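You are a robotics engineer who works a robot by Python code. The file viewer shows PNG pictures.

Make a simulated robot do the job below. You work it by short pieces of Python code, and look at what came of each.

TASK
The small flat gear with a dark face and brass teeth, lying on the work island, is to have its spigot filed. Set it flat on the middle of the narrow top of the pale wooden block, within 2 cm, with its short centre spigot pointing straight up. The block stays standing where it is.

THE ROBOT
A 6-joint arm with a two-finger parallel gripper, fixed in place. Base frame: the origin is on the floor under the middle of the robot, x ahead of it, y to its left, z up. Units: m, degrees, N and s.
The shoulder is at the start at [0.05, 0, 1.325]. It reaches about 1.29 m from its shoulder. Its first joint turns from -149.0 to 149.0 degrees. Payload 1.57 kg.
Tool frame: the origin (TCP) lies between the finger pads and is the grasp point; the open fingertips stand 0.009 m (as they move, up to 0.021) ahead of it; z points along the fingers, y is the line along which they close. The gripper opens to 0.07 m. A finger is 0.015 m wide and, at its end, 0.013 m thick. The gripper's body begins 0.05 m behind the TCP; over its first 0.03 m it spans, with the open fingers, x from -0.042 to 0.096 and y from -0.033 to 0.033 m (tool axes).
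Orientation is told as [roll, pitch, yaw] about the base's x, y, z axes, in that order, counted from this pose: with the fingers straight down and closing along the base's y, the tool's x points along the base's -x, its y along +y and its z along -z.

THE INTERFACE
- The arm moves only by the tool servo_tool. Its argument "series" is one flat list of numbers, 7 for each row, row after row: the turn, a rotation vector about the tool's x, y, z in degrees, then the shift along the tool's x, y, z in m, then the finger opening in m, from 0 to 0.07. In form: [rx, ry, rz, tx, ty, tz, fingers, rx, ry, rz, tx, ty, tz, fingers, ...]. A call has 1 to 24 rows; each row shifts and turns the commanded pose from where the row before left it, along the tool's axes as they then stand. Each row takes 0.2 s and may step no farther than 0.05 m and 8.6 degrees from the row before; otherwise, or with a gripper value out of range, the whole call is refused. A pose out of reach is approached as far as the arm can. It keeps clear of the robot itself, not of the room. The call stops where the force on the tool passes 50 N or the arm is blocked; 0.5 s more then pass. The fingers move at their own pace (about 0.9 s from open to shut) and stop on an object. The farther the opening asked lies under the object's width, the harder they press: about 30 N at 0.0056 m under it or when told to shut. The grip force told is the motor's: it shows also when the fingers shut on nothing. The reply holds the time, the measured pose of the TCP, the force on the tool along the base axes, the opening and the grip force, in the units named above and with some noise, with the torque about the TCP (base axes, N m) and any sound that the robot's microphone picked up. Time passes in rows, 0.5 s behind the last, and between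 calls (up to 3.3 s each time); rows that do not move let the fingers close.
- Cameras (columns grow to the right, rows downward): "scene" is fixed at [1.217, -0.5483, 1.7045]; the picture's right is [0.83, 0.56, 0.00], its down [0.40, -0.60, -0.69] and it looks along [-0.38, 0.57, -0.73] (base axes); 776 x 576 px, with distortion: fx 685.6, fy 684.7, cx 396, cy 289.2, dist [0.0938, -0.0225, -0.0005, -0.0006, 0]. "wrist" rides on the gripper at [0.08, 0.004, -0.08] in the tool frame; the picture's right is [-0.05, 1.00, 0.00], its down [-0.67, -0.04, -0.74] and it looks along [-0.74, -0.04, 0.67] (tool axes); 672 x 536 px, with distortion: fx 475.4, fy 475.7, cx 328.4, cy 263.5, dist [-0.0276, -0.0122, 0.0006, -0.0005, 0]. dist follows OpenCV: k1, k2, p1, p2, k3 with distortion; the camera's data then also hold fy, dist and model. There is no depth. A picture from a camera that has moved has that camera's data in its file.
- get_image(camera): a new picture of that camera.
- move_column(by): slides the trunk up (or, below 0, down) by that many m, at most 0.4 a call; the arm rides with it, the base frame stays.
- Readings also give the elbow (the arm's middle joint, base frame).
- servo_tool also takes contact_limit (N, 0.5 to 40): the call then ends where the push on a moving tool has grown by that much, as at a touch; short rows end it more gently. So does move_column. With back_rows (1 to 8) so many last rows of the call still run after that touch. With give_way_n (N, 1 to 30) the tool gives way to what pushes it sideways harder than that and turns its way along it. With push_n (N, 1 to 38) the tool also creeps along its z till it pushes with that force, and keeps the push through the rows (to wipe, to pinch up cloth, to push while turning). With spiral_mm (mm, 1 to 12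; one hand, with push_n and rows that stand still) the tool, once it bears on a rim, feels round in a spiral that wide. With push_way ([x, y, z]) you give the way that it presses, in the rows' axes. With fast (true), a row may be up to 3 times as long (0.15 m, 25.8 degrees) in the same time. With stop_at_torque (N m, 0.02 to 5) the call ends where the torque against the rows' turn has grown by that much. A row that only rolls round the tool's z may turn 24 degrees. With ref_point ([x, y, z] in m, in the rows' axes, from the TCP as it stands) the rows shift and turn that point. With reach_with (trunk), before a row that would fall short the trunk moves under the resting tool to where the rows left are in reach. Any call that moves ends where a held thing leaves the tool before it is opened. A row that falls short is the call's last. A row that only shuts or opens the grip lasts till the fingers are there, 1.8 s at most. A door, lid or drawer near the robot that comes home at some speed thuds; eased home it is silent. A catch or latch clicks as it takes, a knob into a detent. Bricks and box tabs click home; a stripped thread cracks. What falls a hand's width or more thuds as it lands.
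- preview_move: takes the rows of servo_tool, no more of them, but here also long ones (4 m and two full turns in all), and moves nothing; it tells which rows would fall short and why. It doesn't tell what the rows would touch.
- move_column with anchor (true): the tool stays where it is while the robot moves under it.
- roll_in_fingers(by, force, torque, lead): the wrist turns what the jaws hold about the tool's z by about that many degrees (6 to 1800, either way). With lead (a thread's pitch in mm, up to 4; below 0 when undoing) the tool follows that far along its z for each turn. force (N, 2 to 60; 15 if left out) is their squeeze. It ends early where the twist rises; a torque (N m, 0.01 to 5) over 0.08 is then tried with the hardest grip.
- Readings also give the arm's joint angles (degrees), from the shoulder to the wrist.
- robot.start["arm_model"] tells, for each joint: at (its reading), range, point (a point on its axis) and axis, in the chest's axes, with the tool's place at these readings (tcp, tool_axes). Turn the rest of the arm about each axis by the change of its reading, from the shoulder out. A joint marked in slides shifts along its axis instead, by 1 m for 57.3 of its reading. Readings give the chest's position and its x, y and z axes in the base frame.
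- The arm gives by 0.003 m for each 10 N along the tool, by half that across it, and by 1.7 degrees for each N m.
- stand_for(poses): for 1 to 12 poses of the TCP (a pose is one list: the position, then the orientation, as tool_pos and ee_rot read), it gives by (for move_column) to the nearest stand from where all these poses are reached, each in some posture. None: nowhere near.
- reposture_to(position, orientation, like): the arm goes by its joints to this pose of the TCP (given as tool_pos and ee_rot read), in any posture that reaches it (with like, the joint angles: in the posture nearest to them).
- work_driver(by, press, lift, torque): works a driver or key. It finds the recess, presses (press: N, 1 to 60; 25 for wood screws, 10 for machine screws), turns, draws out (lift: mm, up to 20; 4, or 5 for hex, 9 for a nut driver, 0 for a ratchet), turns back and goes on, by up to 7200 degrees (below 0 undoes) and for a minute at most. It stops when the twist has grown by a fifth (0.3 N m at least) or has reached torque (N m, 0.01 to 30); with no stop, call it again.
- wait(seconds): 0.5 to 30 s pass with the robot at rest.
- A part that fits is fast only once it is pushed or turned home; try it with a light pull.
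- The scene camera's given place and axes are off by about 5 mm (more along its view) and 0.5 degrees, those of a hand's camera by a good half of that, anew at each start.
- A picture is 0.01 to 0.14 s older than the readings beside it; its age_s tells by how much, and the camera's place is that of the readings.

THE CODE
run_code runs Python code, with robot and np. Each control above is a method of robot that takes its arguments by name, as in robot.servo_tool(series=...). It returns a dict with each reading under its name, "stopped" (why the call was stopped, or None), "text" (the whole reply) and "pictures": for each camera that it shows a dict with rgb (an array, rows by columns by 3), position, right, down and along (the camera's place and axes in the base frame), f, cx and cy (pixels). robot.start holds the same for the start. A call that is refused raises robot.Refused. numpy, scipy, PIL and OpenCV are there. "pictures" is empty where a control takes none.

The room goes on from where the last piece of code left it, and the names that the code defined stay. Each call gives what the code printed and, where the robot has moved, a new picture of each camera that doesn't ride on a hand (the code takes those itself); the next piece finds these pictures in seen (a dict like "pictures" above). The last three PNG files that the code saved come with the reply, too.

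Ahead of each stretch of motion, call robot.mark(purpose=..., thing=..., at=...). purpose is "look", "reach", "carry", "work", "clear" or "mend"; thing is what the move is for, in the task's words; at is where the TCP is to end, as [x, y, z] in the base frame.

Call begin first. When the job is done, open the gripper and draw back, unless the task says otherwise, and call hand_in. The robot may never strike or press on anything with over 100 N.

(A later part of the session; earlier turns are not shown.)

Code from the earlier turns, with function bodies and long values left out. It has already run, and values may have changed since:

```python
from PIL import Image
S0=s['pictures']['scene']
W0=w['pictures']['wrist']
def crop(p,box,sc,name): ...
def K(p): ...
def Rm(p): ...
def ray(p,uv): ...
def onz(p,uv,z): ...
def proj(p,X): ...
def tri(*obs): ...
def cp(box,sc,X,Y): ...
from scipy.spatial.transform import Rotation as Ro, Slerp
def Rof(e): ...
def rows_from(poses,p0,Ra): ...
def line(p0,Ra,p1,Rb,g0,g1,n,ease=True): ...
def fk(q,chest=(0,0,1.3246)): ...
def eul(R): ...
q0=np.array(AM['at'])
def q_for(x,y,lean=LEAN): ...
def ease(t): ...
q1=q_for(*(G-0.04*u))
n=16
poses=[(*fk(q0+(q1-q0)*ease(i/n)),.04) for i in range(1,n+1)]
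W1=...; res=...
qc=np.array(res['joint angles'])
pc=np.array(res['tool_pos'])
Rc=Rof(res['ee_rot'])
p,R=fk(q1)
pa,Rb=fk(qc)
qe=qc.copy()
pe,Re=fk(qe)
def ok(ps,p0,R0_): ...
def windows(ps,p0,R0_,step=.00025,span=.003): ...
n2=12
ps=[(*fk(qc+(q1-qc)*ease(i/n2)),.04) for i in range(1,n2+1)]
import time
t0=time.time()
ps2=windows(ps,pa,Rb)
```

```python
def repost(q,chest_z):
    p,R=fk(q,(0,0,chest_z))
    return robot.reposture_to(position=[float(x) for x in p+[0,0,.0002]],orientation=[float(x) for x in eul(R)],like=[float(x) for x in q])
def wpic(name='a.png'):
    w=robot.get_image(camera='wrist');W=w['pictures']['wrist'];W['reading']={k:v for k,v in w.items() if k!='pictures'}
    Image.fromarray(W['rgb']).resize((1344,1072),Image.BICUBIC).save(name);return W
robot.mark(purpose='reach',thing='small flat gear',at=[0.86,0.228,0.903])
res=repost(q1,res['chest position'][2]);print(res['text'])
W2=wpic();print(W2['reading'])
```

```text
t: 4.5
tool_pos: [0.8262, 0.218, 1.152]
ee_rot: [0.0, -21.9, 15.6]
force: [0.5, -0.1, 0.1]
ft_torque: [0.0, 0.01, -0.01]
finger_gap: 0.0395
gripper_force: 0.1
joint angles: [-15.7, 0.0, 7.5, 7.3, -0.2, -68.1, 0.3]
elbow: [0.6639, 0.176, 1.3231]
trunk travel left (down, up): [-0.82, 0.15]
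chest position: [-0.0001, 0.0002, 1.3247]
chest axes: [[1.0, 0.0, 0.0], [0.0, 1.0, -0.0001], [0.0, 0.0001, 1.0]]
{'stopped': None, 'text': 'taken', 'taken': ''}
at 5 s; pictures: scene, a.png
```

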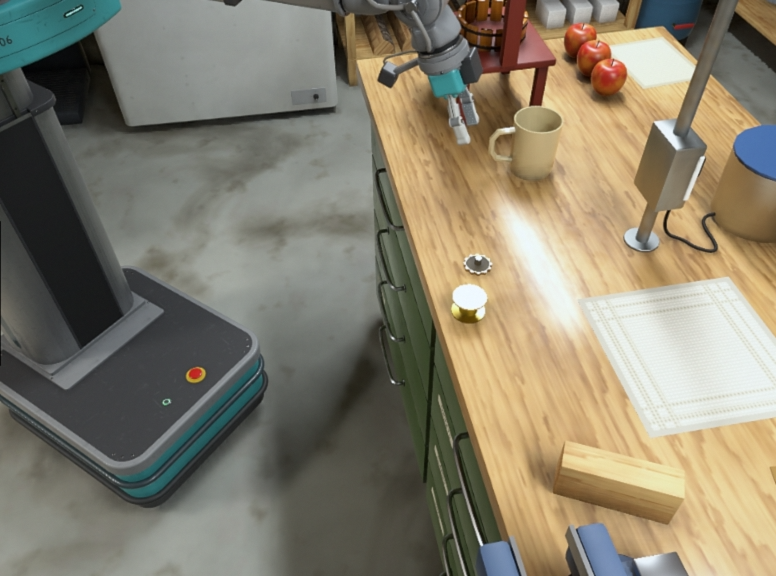

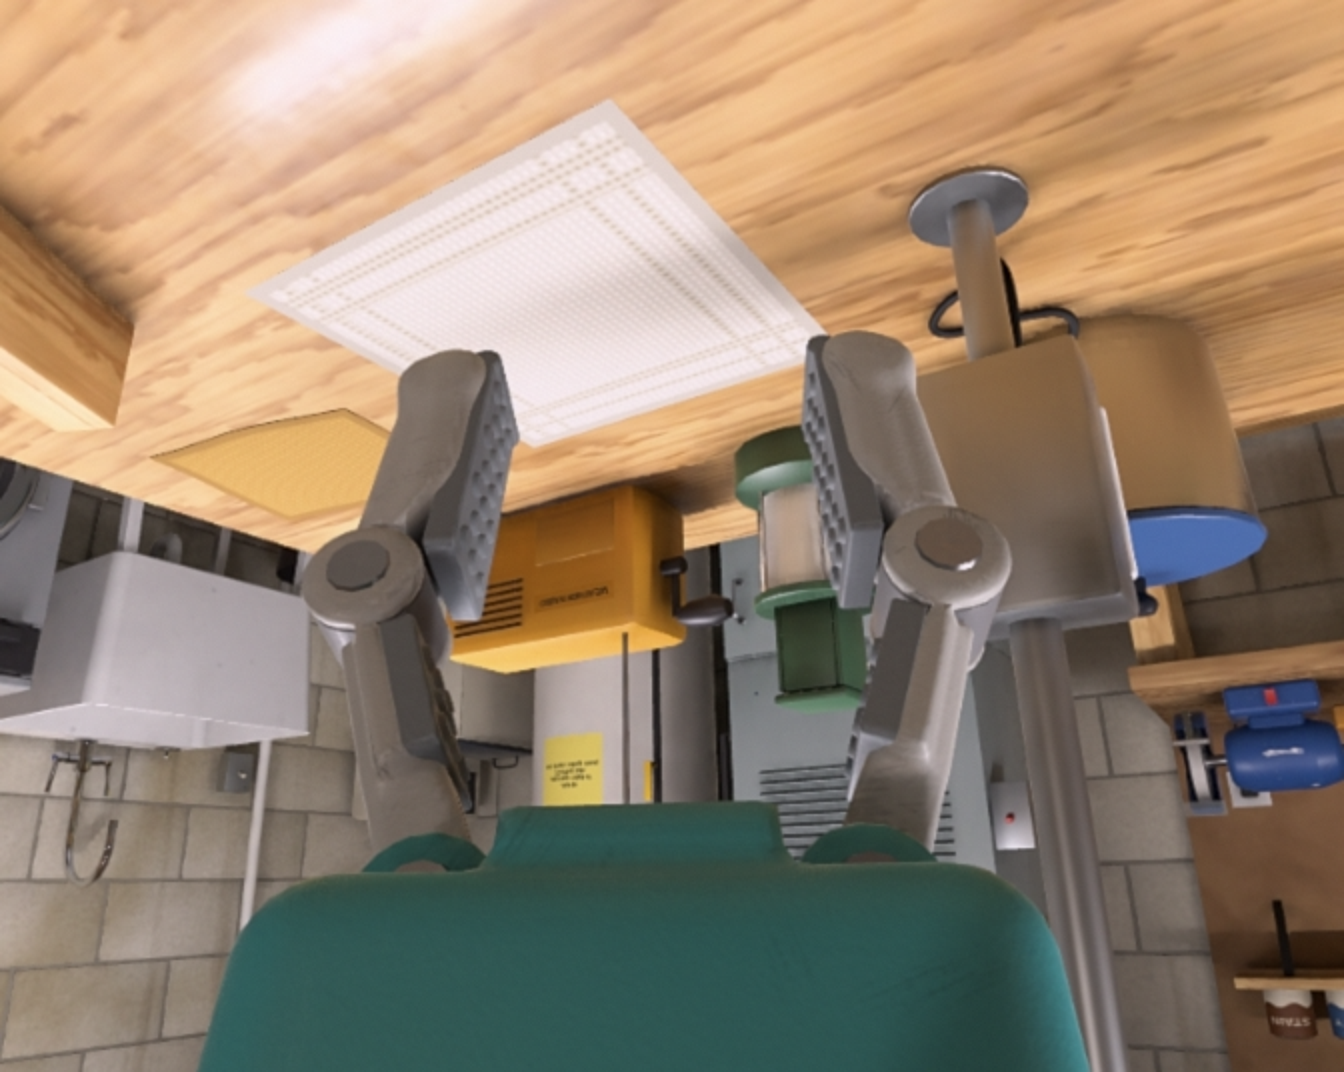

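```python
from PIL import ImageDraw
def sheet(items,name,h=12,sc=12,cols=5):
    n=len(items);W=(2*h+1)*sc
    im=Image.new('RGB',(W*min(cols,n),W*((n+cols-1)//cols)))
    for i,(lab,p,uv) in enumerate(items):
        x,y=int(round(uv[0])),int(round(uv[1]))
        t=Image.fromarray(p['rgb']).crop((x-h,y-h,x+h+1,y+h+1)).resize((W,W),Image.BICUBIC)
        d=ImageDraw.Draw(t);X=(uv[0]-x+h+.5)*sc;Y=(uv[1]-y+h+.5)*sc
        d.ellipse((X-3,Y-3,X+3,Y+3),fill=(255,0,0));d.text((4,4),lab,fill=(0,0,255));d.rectangle((0,0,W-1,W-1),outline=(0,0,0))
        im.paste(t,((i%cols)*W,(i//cols)*W))
    im.save(name)
h2=lambda X,Y:cp((0,0),2,X,Y)
V={'S':S0,'W0':W0,'W1':W1,'W2':W2}
OBS={
'mA':{'S':cp((560,260),4,362,712),'W0':cp((472,300),5,508,445),'W1':h2(979,660),'W2':h2(247,293)},
'mB':{'S':cp((560,260),4,72,158),'W2':h2(610,98)},
'mC':{'W0':cp((472,300),5,845,665),'W1':h2(1112,756),'W2':h2(536,447)},
'tFR':{'S':cp((520,410),5,823,303),'W0':cp((472,300),5,291,735),'W2':h2(114,426)},
'tFL':{'S':cp((520,410),5,821,443),'W1':h2(810,765),'W2':h2(56,431)},
'tNL':{'S':cp((520,410),5,209,284),'W1':h2(772,679)},
'tNR':{'S':cp((520,410),5,227,155),'W1':h2(833,674)},
'bNL':{'S':cp((520,410),5,166,411),'W1':h2(770,585)},
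}
sheet([(k+' '+v,V[v],uv) for k in OBS for v,uv in OBS[k].items()],'a.png',sc=10,cols=6)
for k in OBS:
    print(k,*tri(*[(V[v],uv) for v,uv in OBS[k].items()]))
    o=[(V[v],uv) for v,uv in OBS[k].items() if v!='S']
    if len(o)>1: print('   wrist only',*tri(*o))
```

```text
mA [1.2234 0.0714 0.8813] [np.float64(0.00871074983736267), np.float64(0.0028748223385503574), np.float64(0.01025095521781973), np.float64(0.0017860482953267105)]
   wrist only [1.2183 0.0728 0.8858] [np.float64(0.006167346915894127), np.float64(0.006494928201349692), np.float64(0.001074539333363419)]
mB [1.0408 0.2477 0.8807] [np.float64(0.0018405223510759058), np.float64(0.0018405223510760266)]
mC [1.4012 0.2531 0.8819] [np.float64(0.0007187173272559934), np.float64(0.0012830180324809976), np.float64(0.0018239836443595247)]
   wrist only [1.4012 0.2531 0.8819] [np.float64(0.0007187173272559934), np.float64(0.0012830180324809976), np.float64(0.0018239836443595247)]
tFR [ 1.2718 -0.0037  0.9472] [np.float64(0.004204754292947805), np.float64(0.0026187988452539565), np.float64(0.002546269327118192)]
   wrist only [ 1.2702 -0.0018  0.9492] [np.float64(0.001198491642776584), np.float64(0.0011984916427765365)]
tFL [ 1.2829 -0.0385  0.9471] [np.float64(0.005108150767780407), np.float64(0.0033209705457607694), np.float64(0.003183073698427385)]
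   wrist only [ 1.2799 -0.0359  0.9501] [np.float64(0.0016107171785142934), np.float64(0.0016107171785141262)]
tNL [ 1.1494 -0.0824  0.9453] [np.float64(0.0029535232096072955), np.float64(0.0029535232096072153)]
tNR [ 1.1383 -0.0472  0.9458] [np.float64(0.002970415429212853), np.float64(0.002970415429212898)]
bNL [ 1.1492 -0.0812  0.8782] [np.float64(0.002772013080232899), np.float64(0.0027720130802328705)]
at 5 s; pictures: a.png
```

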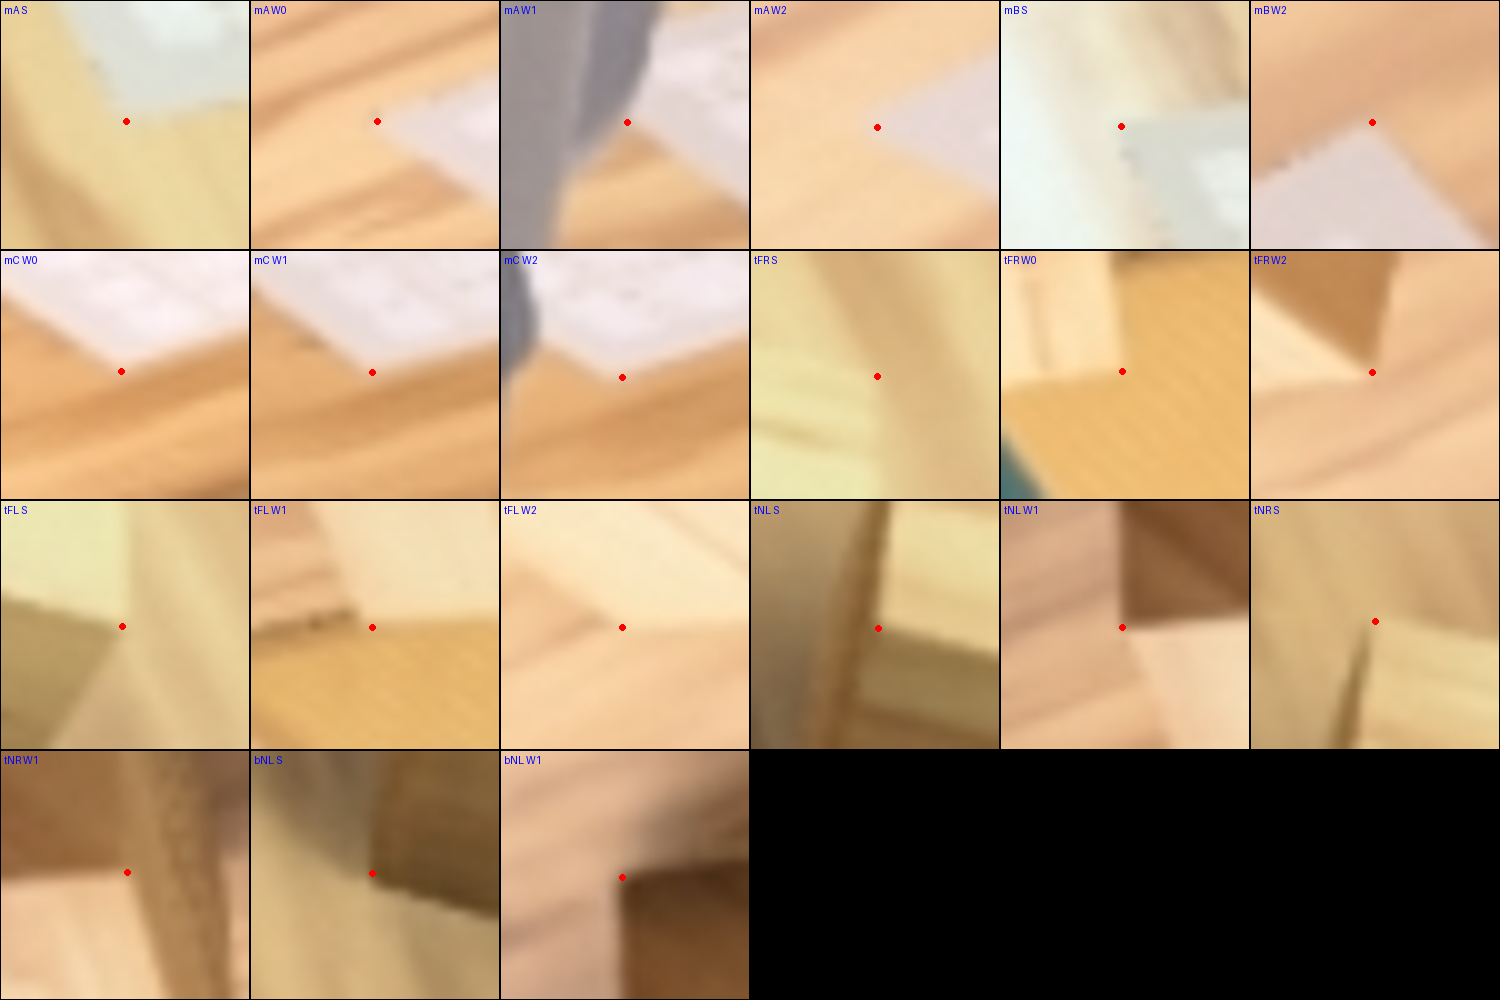

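```python
del OBS['mA']['W1']
OBS['tFL']['W1']=(OBS['tFL']['W1'][0]-1,OBS['tFL']['W1'][1]-.3)
robot.mark(purpose='reach',thing='small flat gear',at=[0.862,0.226,0.908])
res=robot.move_column(by=-0.205);print(res['text'])
W3=wpic();res3=res
S3=robot.get_image(camera='scene')['pictures']['scene']
crop(S3,(400,180,530,330),7,'b.png')
```

```text
t: 7.3
tool_pos: [0.8264, 0.2181, 0.9473]
ee_rot: [0.1, -21.9, 15.6]
force: [-0.2, -0.1, 0.2]
ft_torque: [-0.04, 0.01, 0.02]
finger_gap: 0.0395
gripper_force: 0.2
joint angles: [-15.7, 0.0, 7.5, 7.3, 0.0, -68.1, 0.2]
elbow: [0.6619, 0.1726, 1.1199]
trunk travel left (down, up): [-0.615, 0.355]
chest position: [0.0009, -0.0005, 1.121]
chest axes: [[1.0, 0.0, -0.0001], [0.0, 1.0, 0.0], [0.0001, 0.0, 1.0]]
at 7 s; pictures: scene, a.png, b.png
```

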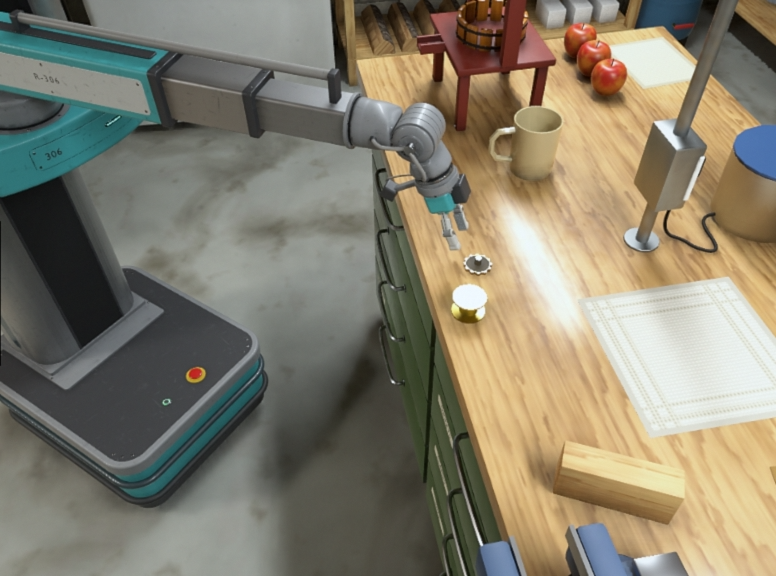

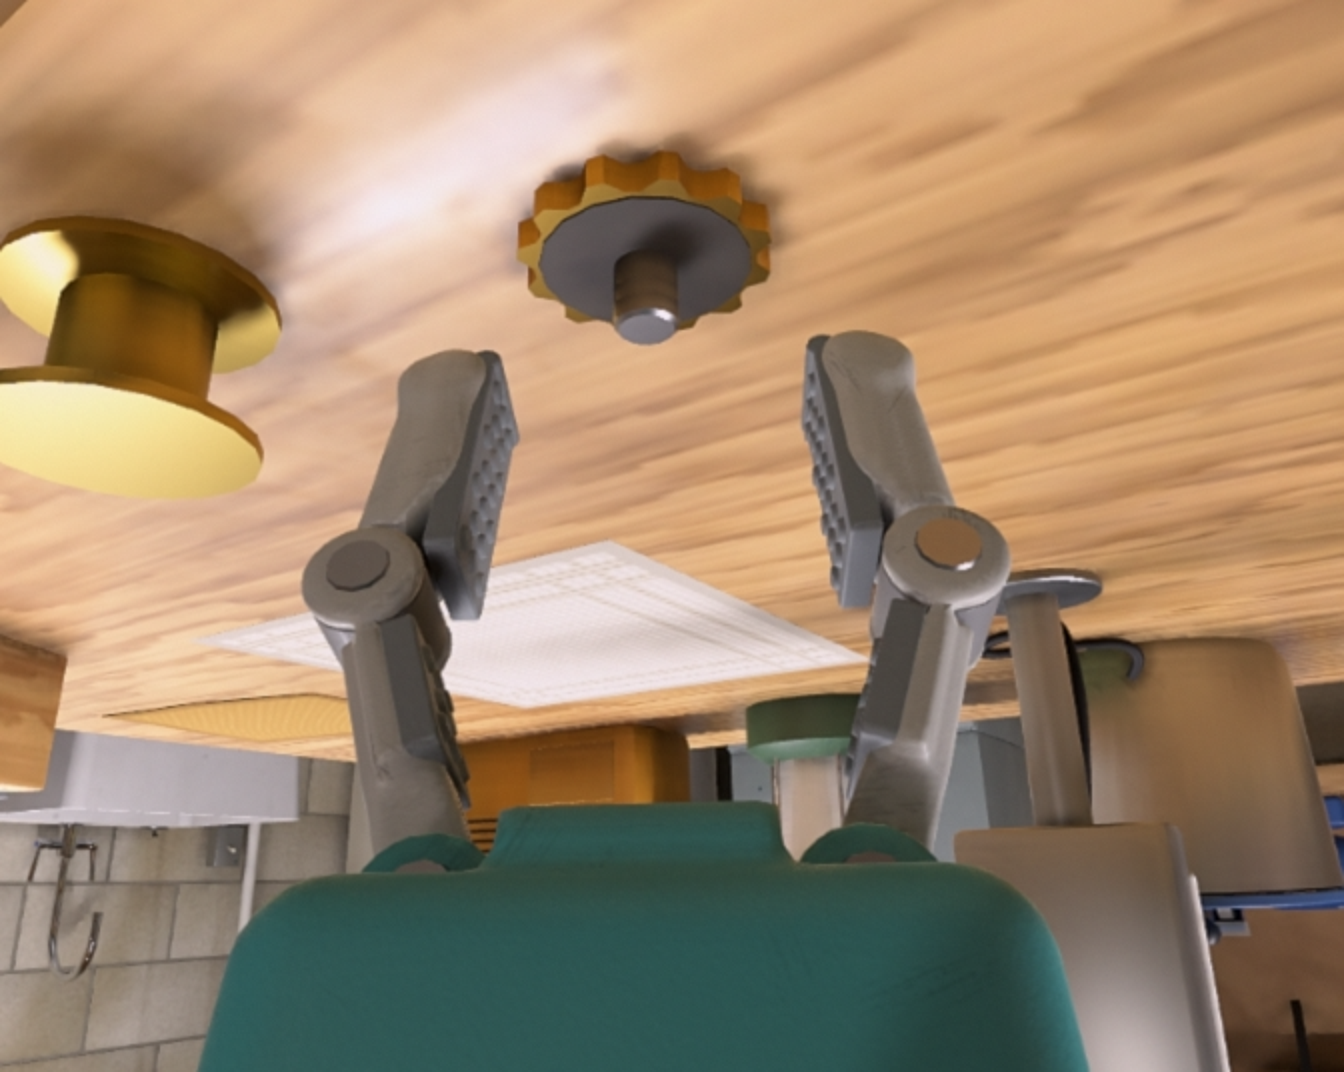

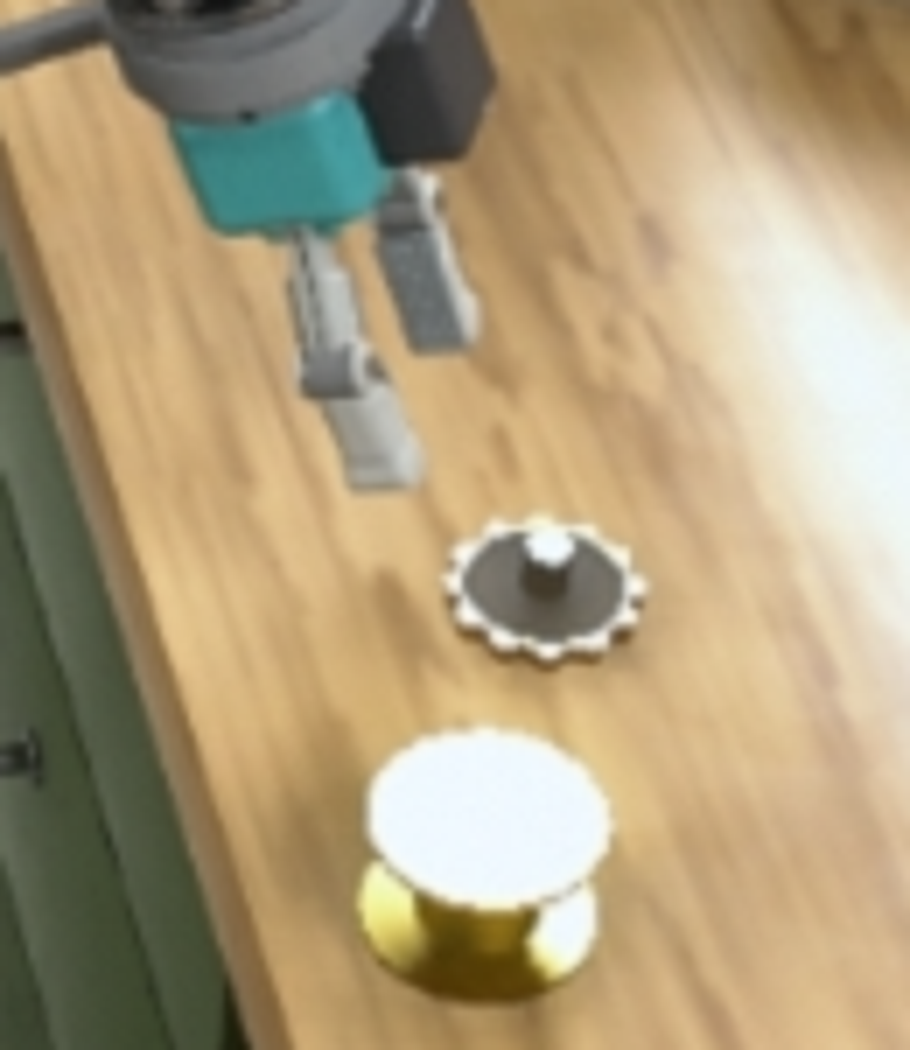

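```python
crop(W3,(250,65,400,185),8,'a.png')
crop(W3,(190,155,480,325),5,'b.png')
V['W3']=W3
OBS['mA']['W3']=h2(196,641);OBS['mB']['W3']=h2(610,540);OBS['mC']['W3']=h2(526,708);OBS['tFR']['W3']=h2(44,790)
OBS['mD']={'S':cp((560,260),4,676,66),'W3':h2(873,660)}
OBS['bFR']={'W2':h2(135,322),'W3':h2(67,657)}
sheet([(k+' '+v,V[v],uv) for k in OBS for v,uv in OBS[k].items() if v=='W3' or k in('mD','bFR')],'c.png',sc=12,cols=4)
print({k:v for k,v in W3.items() if k not in('rgb','reading')})
```

```text
{'position': array([0.7251, 0.1938, 0.992 ]), 'right': array([-0.2193,  0.9754,  0.0201]), 'down': array([0.3361, 0.0561, 0.9402]), 'along': array([ 0.916 ,  0.213 , -0.3401]), 'f': 475.4, 'cx': 328.4, 'cy': 263.5, 'fy': 475.7, 'dist': array([-0.0276, -0.0122,  0.0006, -0.0005,  0.    ]), 'model': 'radial', 'age_s': 0.062}
at 7 s; pictures: a.png, b.png, c.png
```

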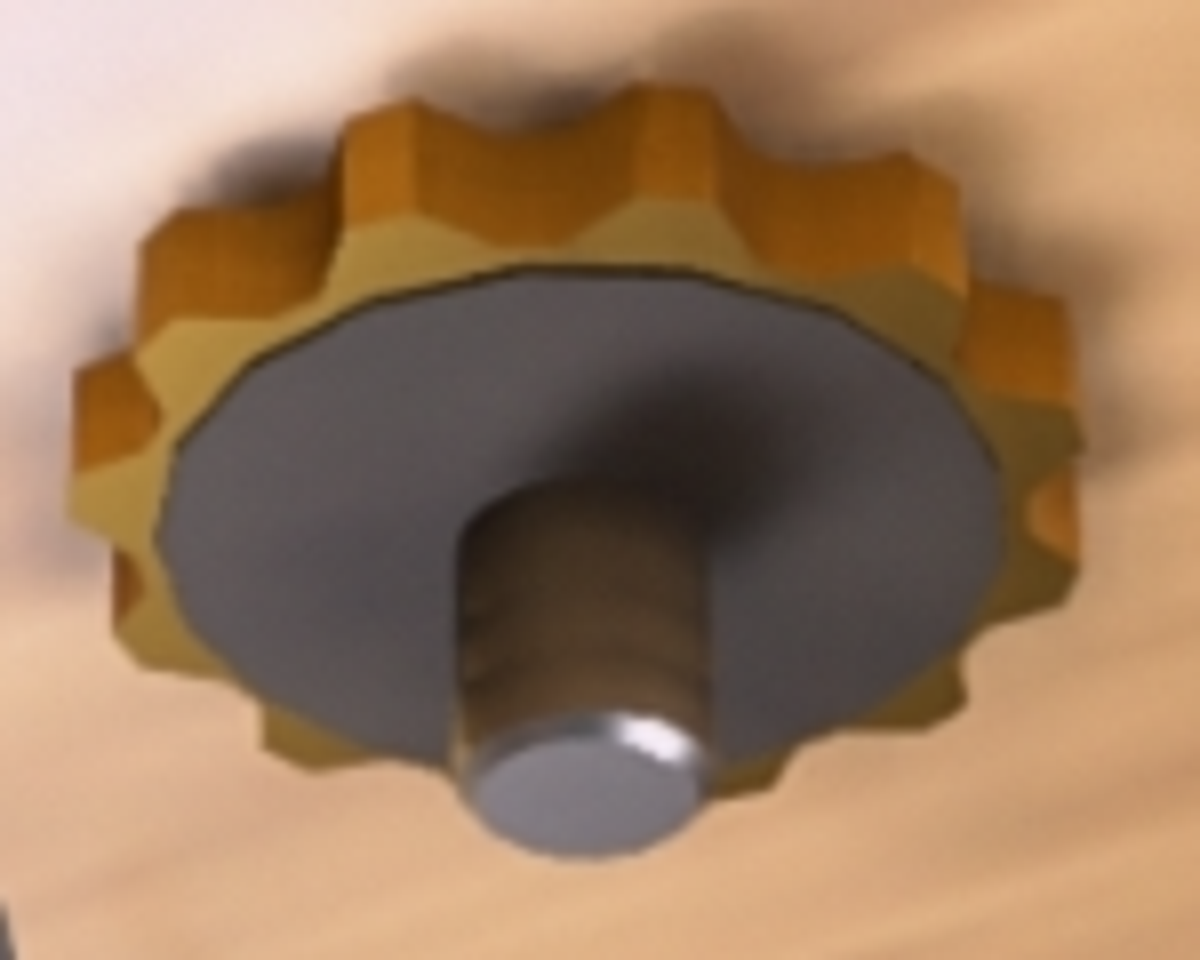

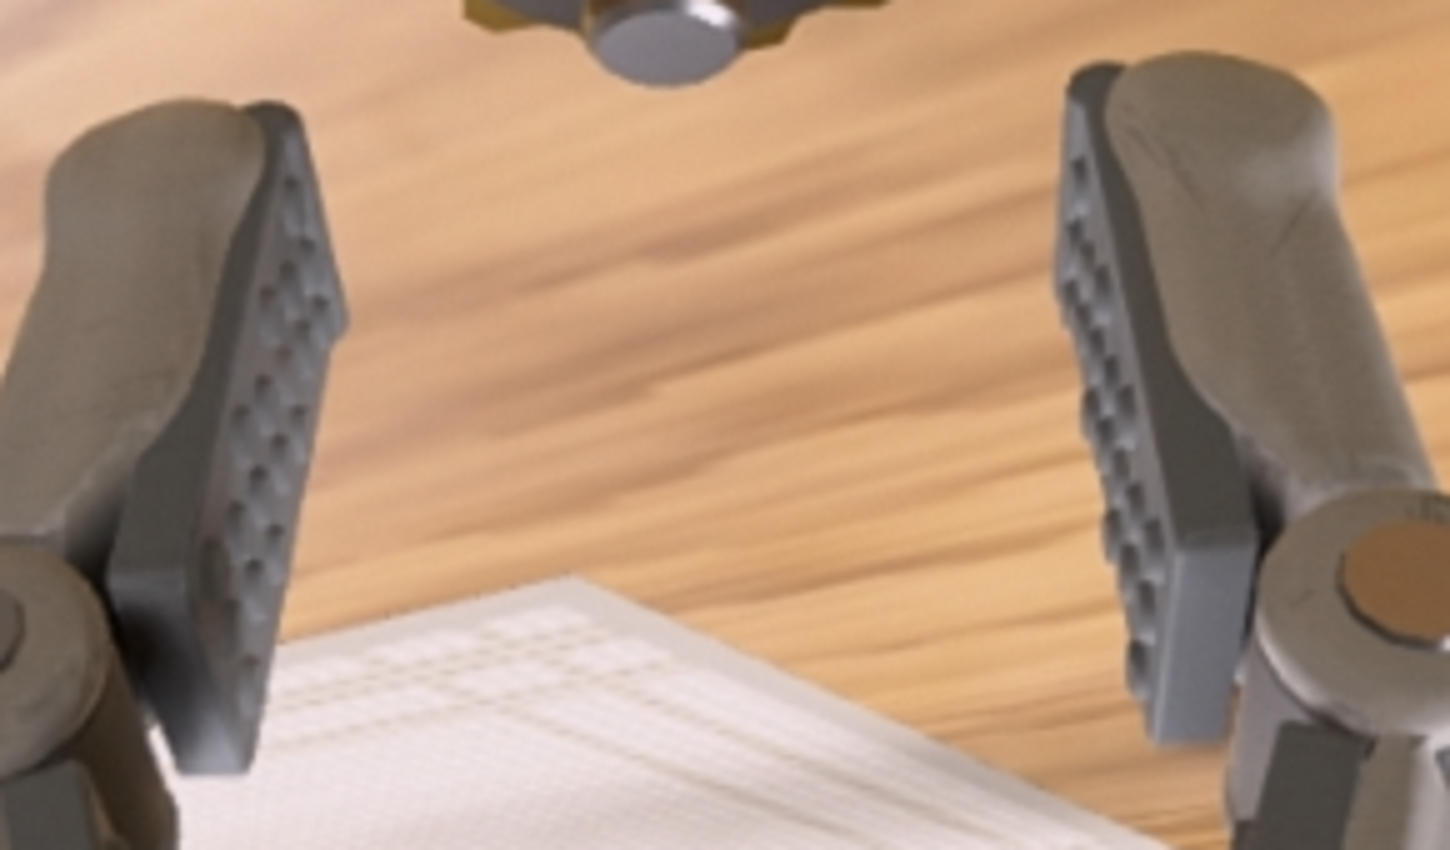

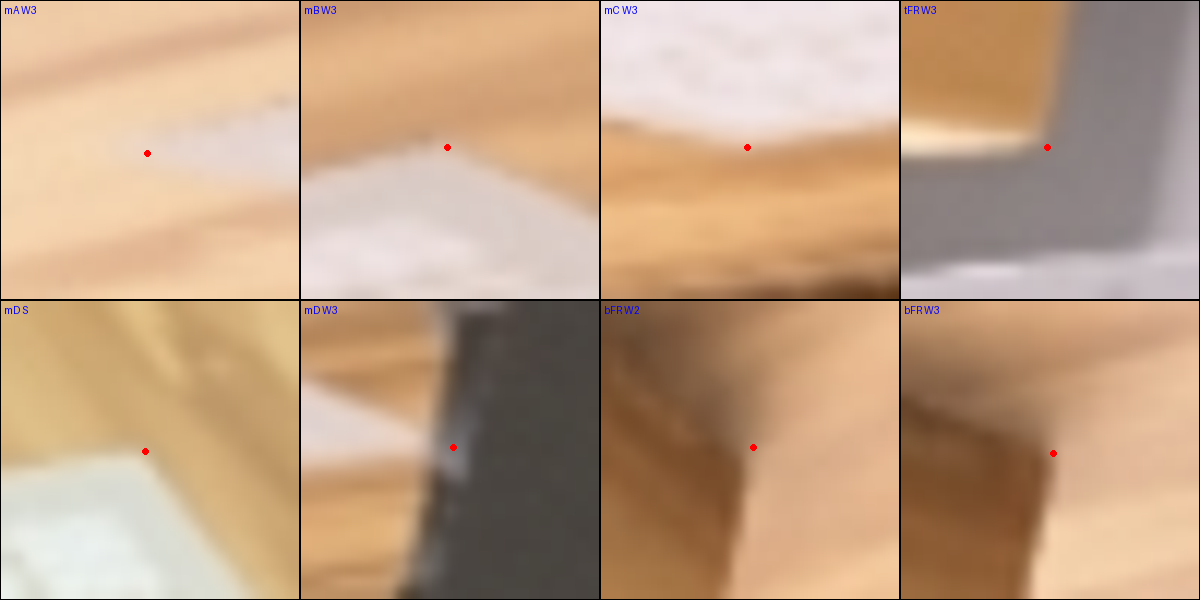

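```python
from scipy.optimize import least_squares
OBS['bFR']['W2']=(OBS['bFR']['W2'][0]-.3,OBS['bFR']['W2'][1]+1.5)
OBS['tFR']['W3']=(OBS['tFR']['W3'][0]-.3,OBS['tFR']['W3'][1]-.8)
OBS['mA']['W3']=(OBS['mA']['W3'][0]-2,OBS['mA']['W3'][1]-.4)
OBS['mD']['W3']=(OBS['mD']['W3'][0]+1.5,OBS['mD']['W3'][1]+.3)
ga=lambda X,Y:cp((250,65),8,X,Y)
pb=lambda X,Y:cp((190,155),5,X,Y)
# nominal wrist camera in tool frame (mean over readings)
prs=[(W0,[0.6179,-0.2733,1.1388],[0.1,0,0.2]),(W1,[0.7162,-0.1554,1.1405],[-2.3,-6.1,5.1]),(W2,[0.8262,0.218,1.152],[0,-21.9,15.6]),(W3,res3['tool_pos'],res3['ee_rot'])]
ct=[Rof(e).T@(W['position']-np.array(p)) for W,p,e in prs];print(np.array(ct))
CT=np.mean(ct,0);CR=Ro.from_matrix([Rof(e).T@Rm(W) for W,p,e in prs]).mean().as_matrix()
def mk(p,pos,R):
    q=dict(p);q['position']=pos;q['right'],q['down'],q['along']=R.T;return q
WT=mk(W3,CT,CR)
def adj(p,d):
    R=Ro.from_matrix(Rm(p)).as_matrix();return mk(p,p['position']+R@d[:3],R@Ro.from_rotvec(np.radians(d[3:])).as_matrix())
PADS=[(+1,-1,0,pb(297,112)),(-1,-1,0,pb(348,322)),(+1,-1,1,pb(187,572)),(-1,-1,1,pb(247,772)),(+1,1,0,pb(1072,80)),(-1,1,0,pb(1055,292)),(+1,1,1,pb(1181,546)),(-1,1,1,pb(1153,742))]
DISC={'W3':[ga(*q) for q in [(158,530),(175,450),(255,365),(375,305),(525,275),(690,278),(835,320),(945,390),(1000,470),(1003,560),(960,650),(880,710),(330,725),(230,665),(175,600)]],
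      'S':[cp((430,235),10,*q) for q in [(357,285),(597,287),(480,368)]]}
TOP={'W3':ga(586,796),'S':cp((430,235),10,485,230)}
EDG={'W3':[(ga(413,100),ga(415,212)),(ga(643,85),ga(643,200)),(ga(712,90),ga(716,203))]}
def BA(verbose=True):
    names=list(OBS);wv=[v for v in V if v!='S']
    X0=[tri(*[(V[v],uv) for v,uv in OBS[k].items()])[0] for k in names]
    x0=np.r_[np.zeros(12+6*len(wv)),np.ravel(X0),[.866,.225,.887,.9,.019,.88,.947,.0075,.0075,.018,-.015,.0198,.0198]]
    def un(x):
        C={'S':adj(V['S'],x[:6])}
        for i,v in enumerate(wv): C[v]=adj(V[v],x[6:12]+x[12+6*i:18+6*i])
        o=12+6*len(wv);P=dict(zip(names,x[o:o+3*len(names)].reshape(-1,3)))
        return C,P,x[-13:]
    def f(x):
        C,P,e=un(x);gx,gy,gz,sz,gr,zt,zb,w0,w1,z0,z1,y0,y1=e;r=[]
        r+=list(x[:6]/[.005,.005,.008,.5,.5,.5])+list(x[6:12]/[.003,.003,.004,.3,.3,.3])
        for i in range(len(wv)): r+=list(x[12+6*i:18+6*i]/[.0004,.0004,.0004,.08,.08,.08])
        for k in names:
            for v,uv in OBS[k].items(): r+=list((proj(C[v],P[k])[0]-uv)/.8)
            if k[0]=='m': r.append((P[k][2]-zt-.0007)/.0007)
            if k[0]=='b': r.append((P[k][2]-zt)/.0005)
            if k[0]=='t': r.append((P[k][2]-zb)/.0003)
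            if k[0]=='b' and 't'+k[1:] in P: r+=list((P[k]-P['t'+k[1:]])[:2]/.0005)
        for v,l in DISC.items():
            for uv in l: r.append((np.linalg.norm(onz(C[v],uv,gz)[:2]-[gx,gy])-gr)/(.001 if v=='S' else .0004))
        for v,uv in TOP.items(): r+=list((proj(C[v],[gx,gy,sz])[0]-uv)/.6)
        for v,l in EDG.items():
            for a,b in l:
                X=onz(C[v],a,zt);X[2]=gz-.0005;r+=list((proj(C[v],X)[0]-b)/.8)
        Wc=adj(WT,x[6:12])
        for sx,sy,k,uv in PADS: r+=list((proj(Wc,[sx*(w0,w1)[k],sy*(y0,y1)[k],(z0,z1)[k]])[0]-uv)/1.5)
        r+=[(y0-.02)/.0006,(y1-.02)/.0006,(w0-.0075)/.0007,(z0-.018)/.002]
        return np.array(r)
    s=least_squares(f,x0,x_scale='jac',loss='soft_l1');C,P,e=un(s.x)
    sd=np.sqrt(np.diag(np.linalg.inv(s.jac.T@s.jac)))
    if verbose:
        print('rms',np.sqrt(np.mean(s.fun**2)),'max',abs(s.fun).max(),'scene',s.x[:6],'wrist',s.x[6:12])
        for k in P: print(k,P[k])
        print('gx,gy,gz,sz,gr,zt,zb,w0,w1,z0,z1,y0,y1\n',e,'\n',sd[-13:])
    return s.x,C,P,e
X,C,P,E=BA()
for q in((457,560),(712,560)): 
    o,d=ray(C['W3'],ga(*q));nn=np.cross(d,[0,0,1]);nn/=np.linalg.norm(nn);print('spigot r',nn@(np.r_[E[:2],0]-o))
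print('tooth r',np.linalg.norm(onz(C['W3'],ga(680,200),E[2]-.0005)[:2]-E[:2]))
```

```text
[[ 0.082   0.0041 -0.0804]
 [ 0.0796  0.0036 -0.0787]
 [ 0.08    0.0039 -0.0804]
 [ 0.0799  0.004  -0.0803]]
rms 0.39894169996283413 max 1.6124729745254387 scene [ 0.001  -0.0019  0.0069 -0.0722  0.2078 -0.1889] wrist [ 0.0015 -0.001  -0.0011 -0.0505 -0.2988  0.1988]
mA [1.2249 0.0685 0.8793]
mB [1.0417 0.2495 0.8797]
mC [1.4068 0.2512 0.8802]
tFR [ 1.2719 -0.0045  0.9476]
tFL [ 1.2826 -0.0396  0.9476]
tNL [ 1.1505 -0.0813  0.9475]
tNR [ 1.1396 -0.0466  0.9475]
bNL [ 1.1505 -0.081   0.8795]
mD [1.2246 0.436  0.8802]
bFR [ 1.2719 -0.0045  0.8795]
gx,gy,gz,sz,gr,zt,zb,w0,w1,z0,z1,y0,y1
 [ 0.8698  0.227   0.8858  0.8989  0.0197  0.8794  0.9476  0.0073  0.0069
  0.0173 -0.0138  0.0197  0.021 ] 
 [0.0027 0.0008 0.0022 0.0022 0.0002 0.0023 0.0023 0.0003 0.0003 0.0019
 0.0018 0.0004 0.0005]
spigot r -0.0059410888803378414
spigot r 0.005925196072916513
tooth r 0.023762046016967197
at 7 s; pictures: none, as the robot has not moved
```

```python
G=E[:2].copy();u=(G-[0.05,0]);u/=np.linalg.norm(u)
T=G-0.006*u;print(T)
qg=q_for(*T)
pc=np.array([0.8263,0.2181]);qa=q_for(*pc)
ps=[(*fk(qa+(qg-qa)*t),.032) for t in (.3,.72,1)]
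r=rows_from(ps,*fk(qa));pv=robot.preview_move(series=r)['text'];print(pv)
if 'every' in pv:
    robot.mark(purpose='reach',thing='small flat gear',at=[float(T[0]),float(T[1]),0.9096])
    res=robot.servo_tool(series=r);print(res['text']);res4=res
    W4=wpic();crop(W4,(230,0,410,120),7,'b.png')
```

```text
[0.8641 0.2254]
every row is in reach
t: 8.3
tool_pos: [0.8648, 0.2262, 0.9478]
ee_rot: [0.1, -21.7, 15.5]
force: [-0.2, -0.1, 0.2]
ft_torque: [0.01, -0.01, 0.0]
finger_gap: 0.0314
gripper_force: 0.1
joint angles: [-15.5, 0.0, 8.6, 8.4, 0.1, -68.2, 0.0]
elbow: [0.7029, 0.1804, 1.1217]
joints allow a turn about the tool's z of: [170.0, -170.0]
trunk travel left (down, up): [-0.615, 0.355]
chest position: [0.001, -0.0004, 1.121]
chest axes: [[1.0, 0.0, -0.0002], [0.0, 1.0, -0.0001], [0.0002, 0.0001, 1.0]]
at 8 s; pictures: scene, a.png, b.png
```

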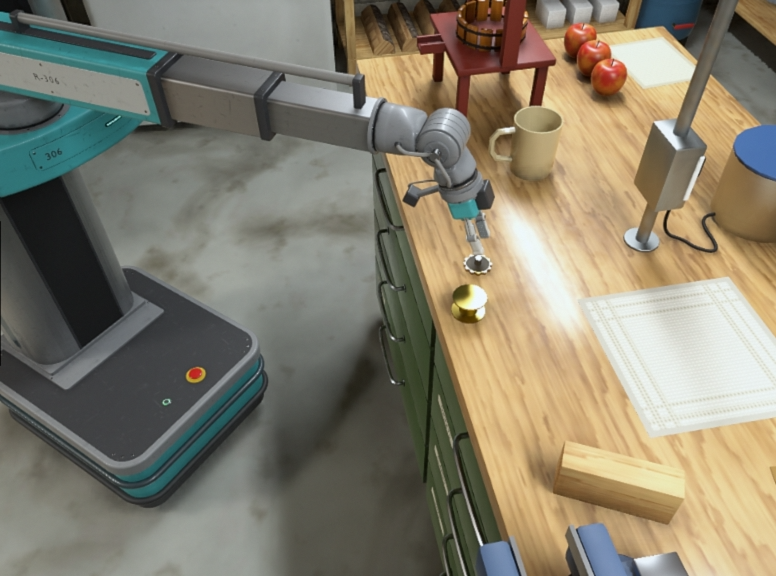

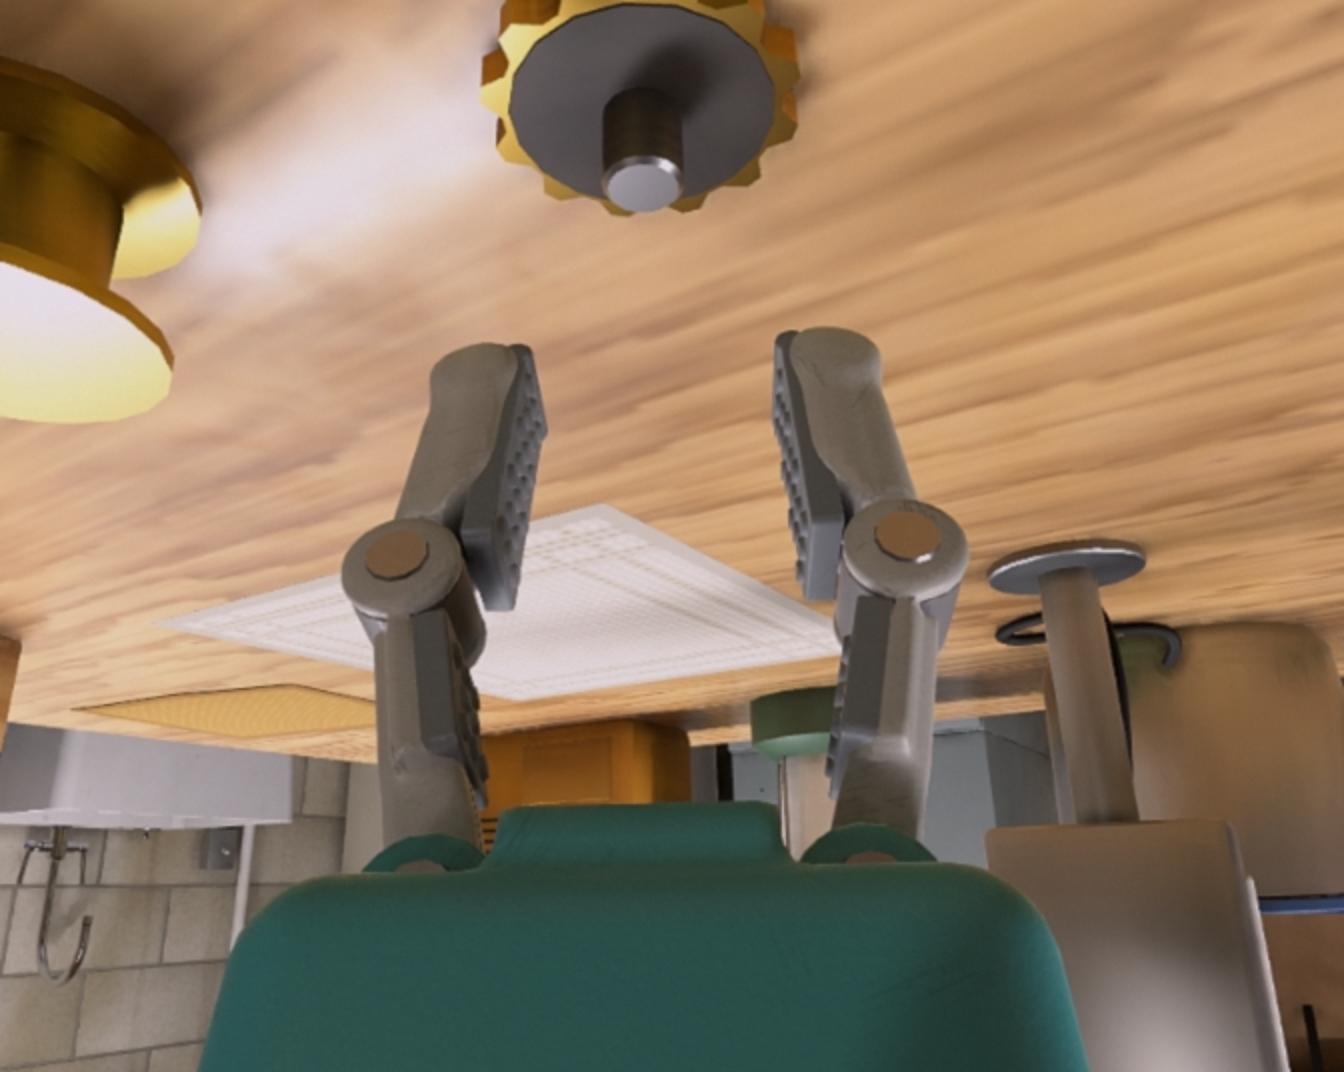

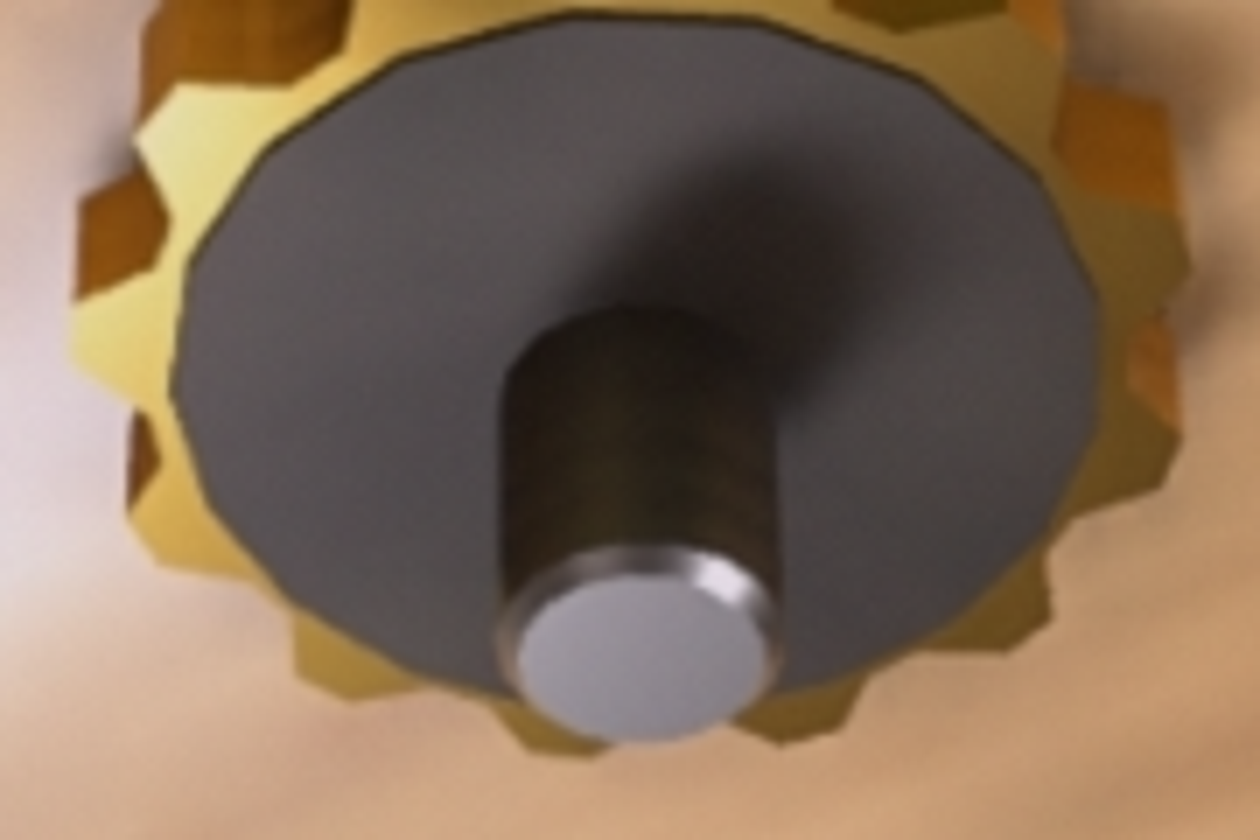

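```python
V['W4']=W4
gb=lambda X,Y:cp((230,0),7,X,Y)
DISC['W4']=[gb(*q) for q in [(172,395),(190,270),(265,158),(402,66),(572,20),(758,27),(920,83),(1040,180),(1098,298),(1095,425),(1045,535),(950,622),(400,668),(285,600),(208,510)]]
TOP['W4']=gb(642,660)
OBS['mB']['W4']=h2(604,503);OBS['mC']['W4']=h2(521,700);OBS['mA']['W4']=h2(152,625)
X,C,P,E=BA()
print(tri((C['W3'],TOP['W3']),(C['W4'],TOP['W4'])),tri((W3,TOP['W3']),(W4,TOP['W4'])))
d=E[:2]-np.array(res4['tool_pos'][:2]);print('radial',d@u,'tang',d@[-u[1],u[0]])
```

```text
rms 0.3991190696314824 max 1.584960815107575 scene [ 0.0007 -0.0014  0.0073 -0.0709  0.2601 -0.1479] wrist [ 0.0016 -0.001  -0.0007 -0.0633 -0.3295  0.2044]
mA [1.2254 0.0679 0.8791]
mB [1.0423 0.2494 0.8793]
mC [1.408  0.2512 0.8796]
tFR [ 1.2724 -0.0049  0.9474]
tFL [ 1.283  -0.04    0.9474]
tNL [ 1.1509 -0.0815  0.9472]
tNR [ 1.1401 -0.0469  0.9473]
bNL [ 1.151  -0.0812  0.8791]
mD [1.2256 0.4359 0.8798]
bFR [ 1.2724 -0.0049  0.8791]
gx,gy,gz,sz,gr,zt,zb,w0,w1,z0,z1,y0,y1
 [ 0.8707  0.2272  0.8853  0.8986  0.0199  0.879   0.9473  0.0073  0.0069
  0.0172 -0.0138  0.0196  0.0209] 
 [0.0024 0.0007 0.0021 0.0021 0.0002 0.0021 0.0022 0.0003 0.0003 0.0019
 0.0018 0.0004 0.0005]
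(array([0.8714, 0.2272, 0.8981]), [np.float64(5.3848371469246134e-05), np.float64(5.384837146919318e-05)]) (array([0.8727, 0.2266, 0.8986]), [np.float64(0.00017666480186377535), np.float64(0.00017666480186384525)])
radial 0.0059960733681992655 tang -0.000630120878683168
at 8 s; pictures: none, as the robot has not moved
```

```python
robot.mark(purpose='reach',thing='small flat gear',at=[0.8648,0.2262,0.9093])
res=robot.move_column(by=-0.0383,contact_limit=4);print(res['text']);res5=res
W5=wpic();crop(W5,(200,100,460,320),5,'b.png')
S5=robot.get_image(camera='scene')['pictures']['scene'];crop(S5,(430,210,520,300),10,'c.png')
```

```text
t: 11.2
tool_pos: [0.8655, 0.2255, 0.9084]
ee_rot: [0.1, -21.9, 15.5]
force: [0.5, -0.2, 0.1]
ft_torque: [0.0, 0.01, 0.02]
finger_gap: 0.0314
gripper_force: 0.0
joint angles: [-15.5, 0.0, 8.6, 8.4, 0.1, -68.1, 0.0]
elbow: [0.701, 0.1794, 1.0798]
trunk travel left (down, up): [-0.577, 0.393]
chest position: [-0.0008, -0.0008, 1.0824]
chest axes: [[1.0, 0.0, -0.0002], [0.0, 1.0, -0.0001], [0.0002, 0.0001, 1.0]]
at 11 s; pictures: scene, a.png, b.png, c.png
```

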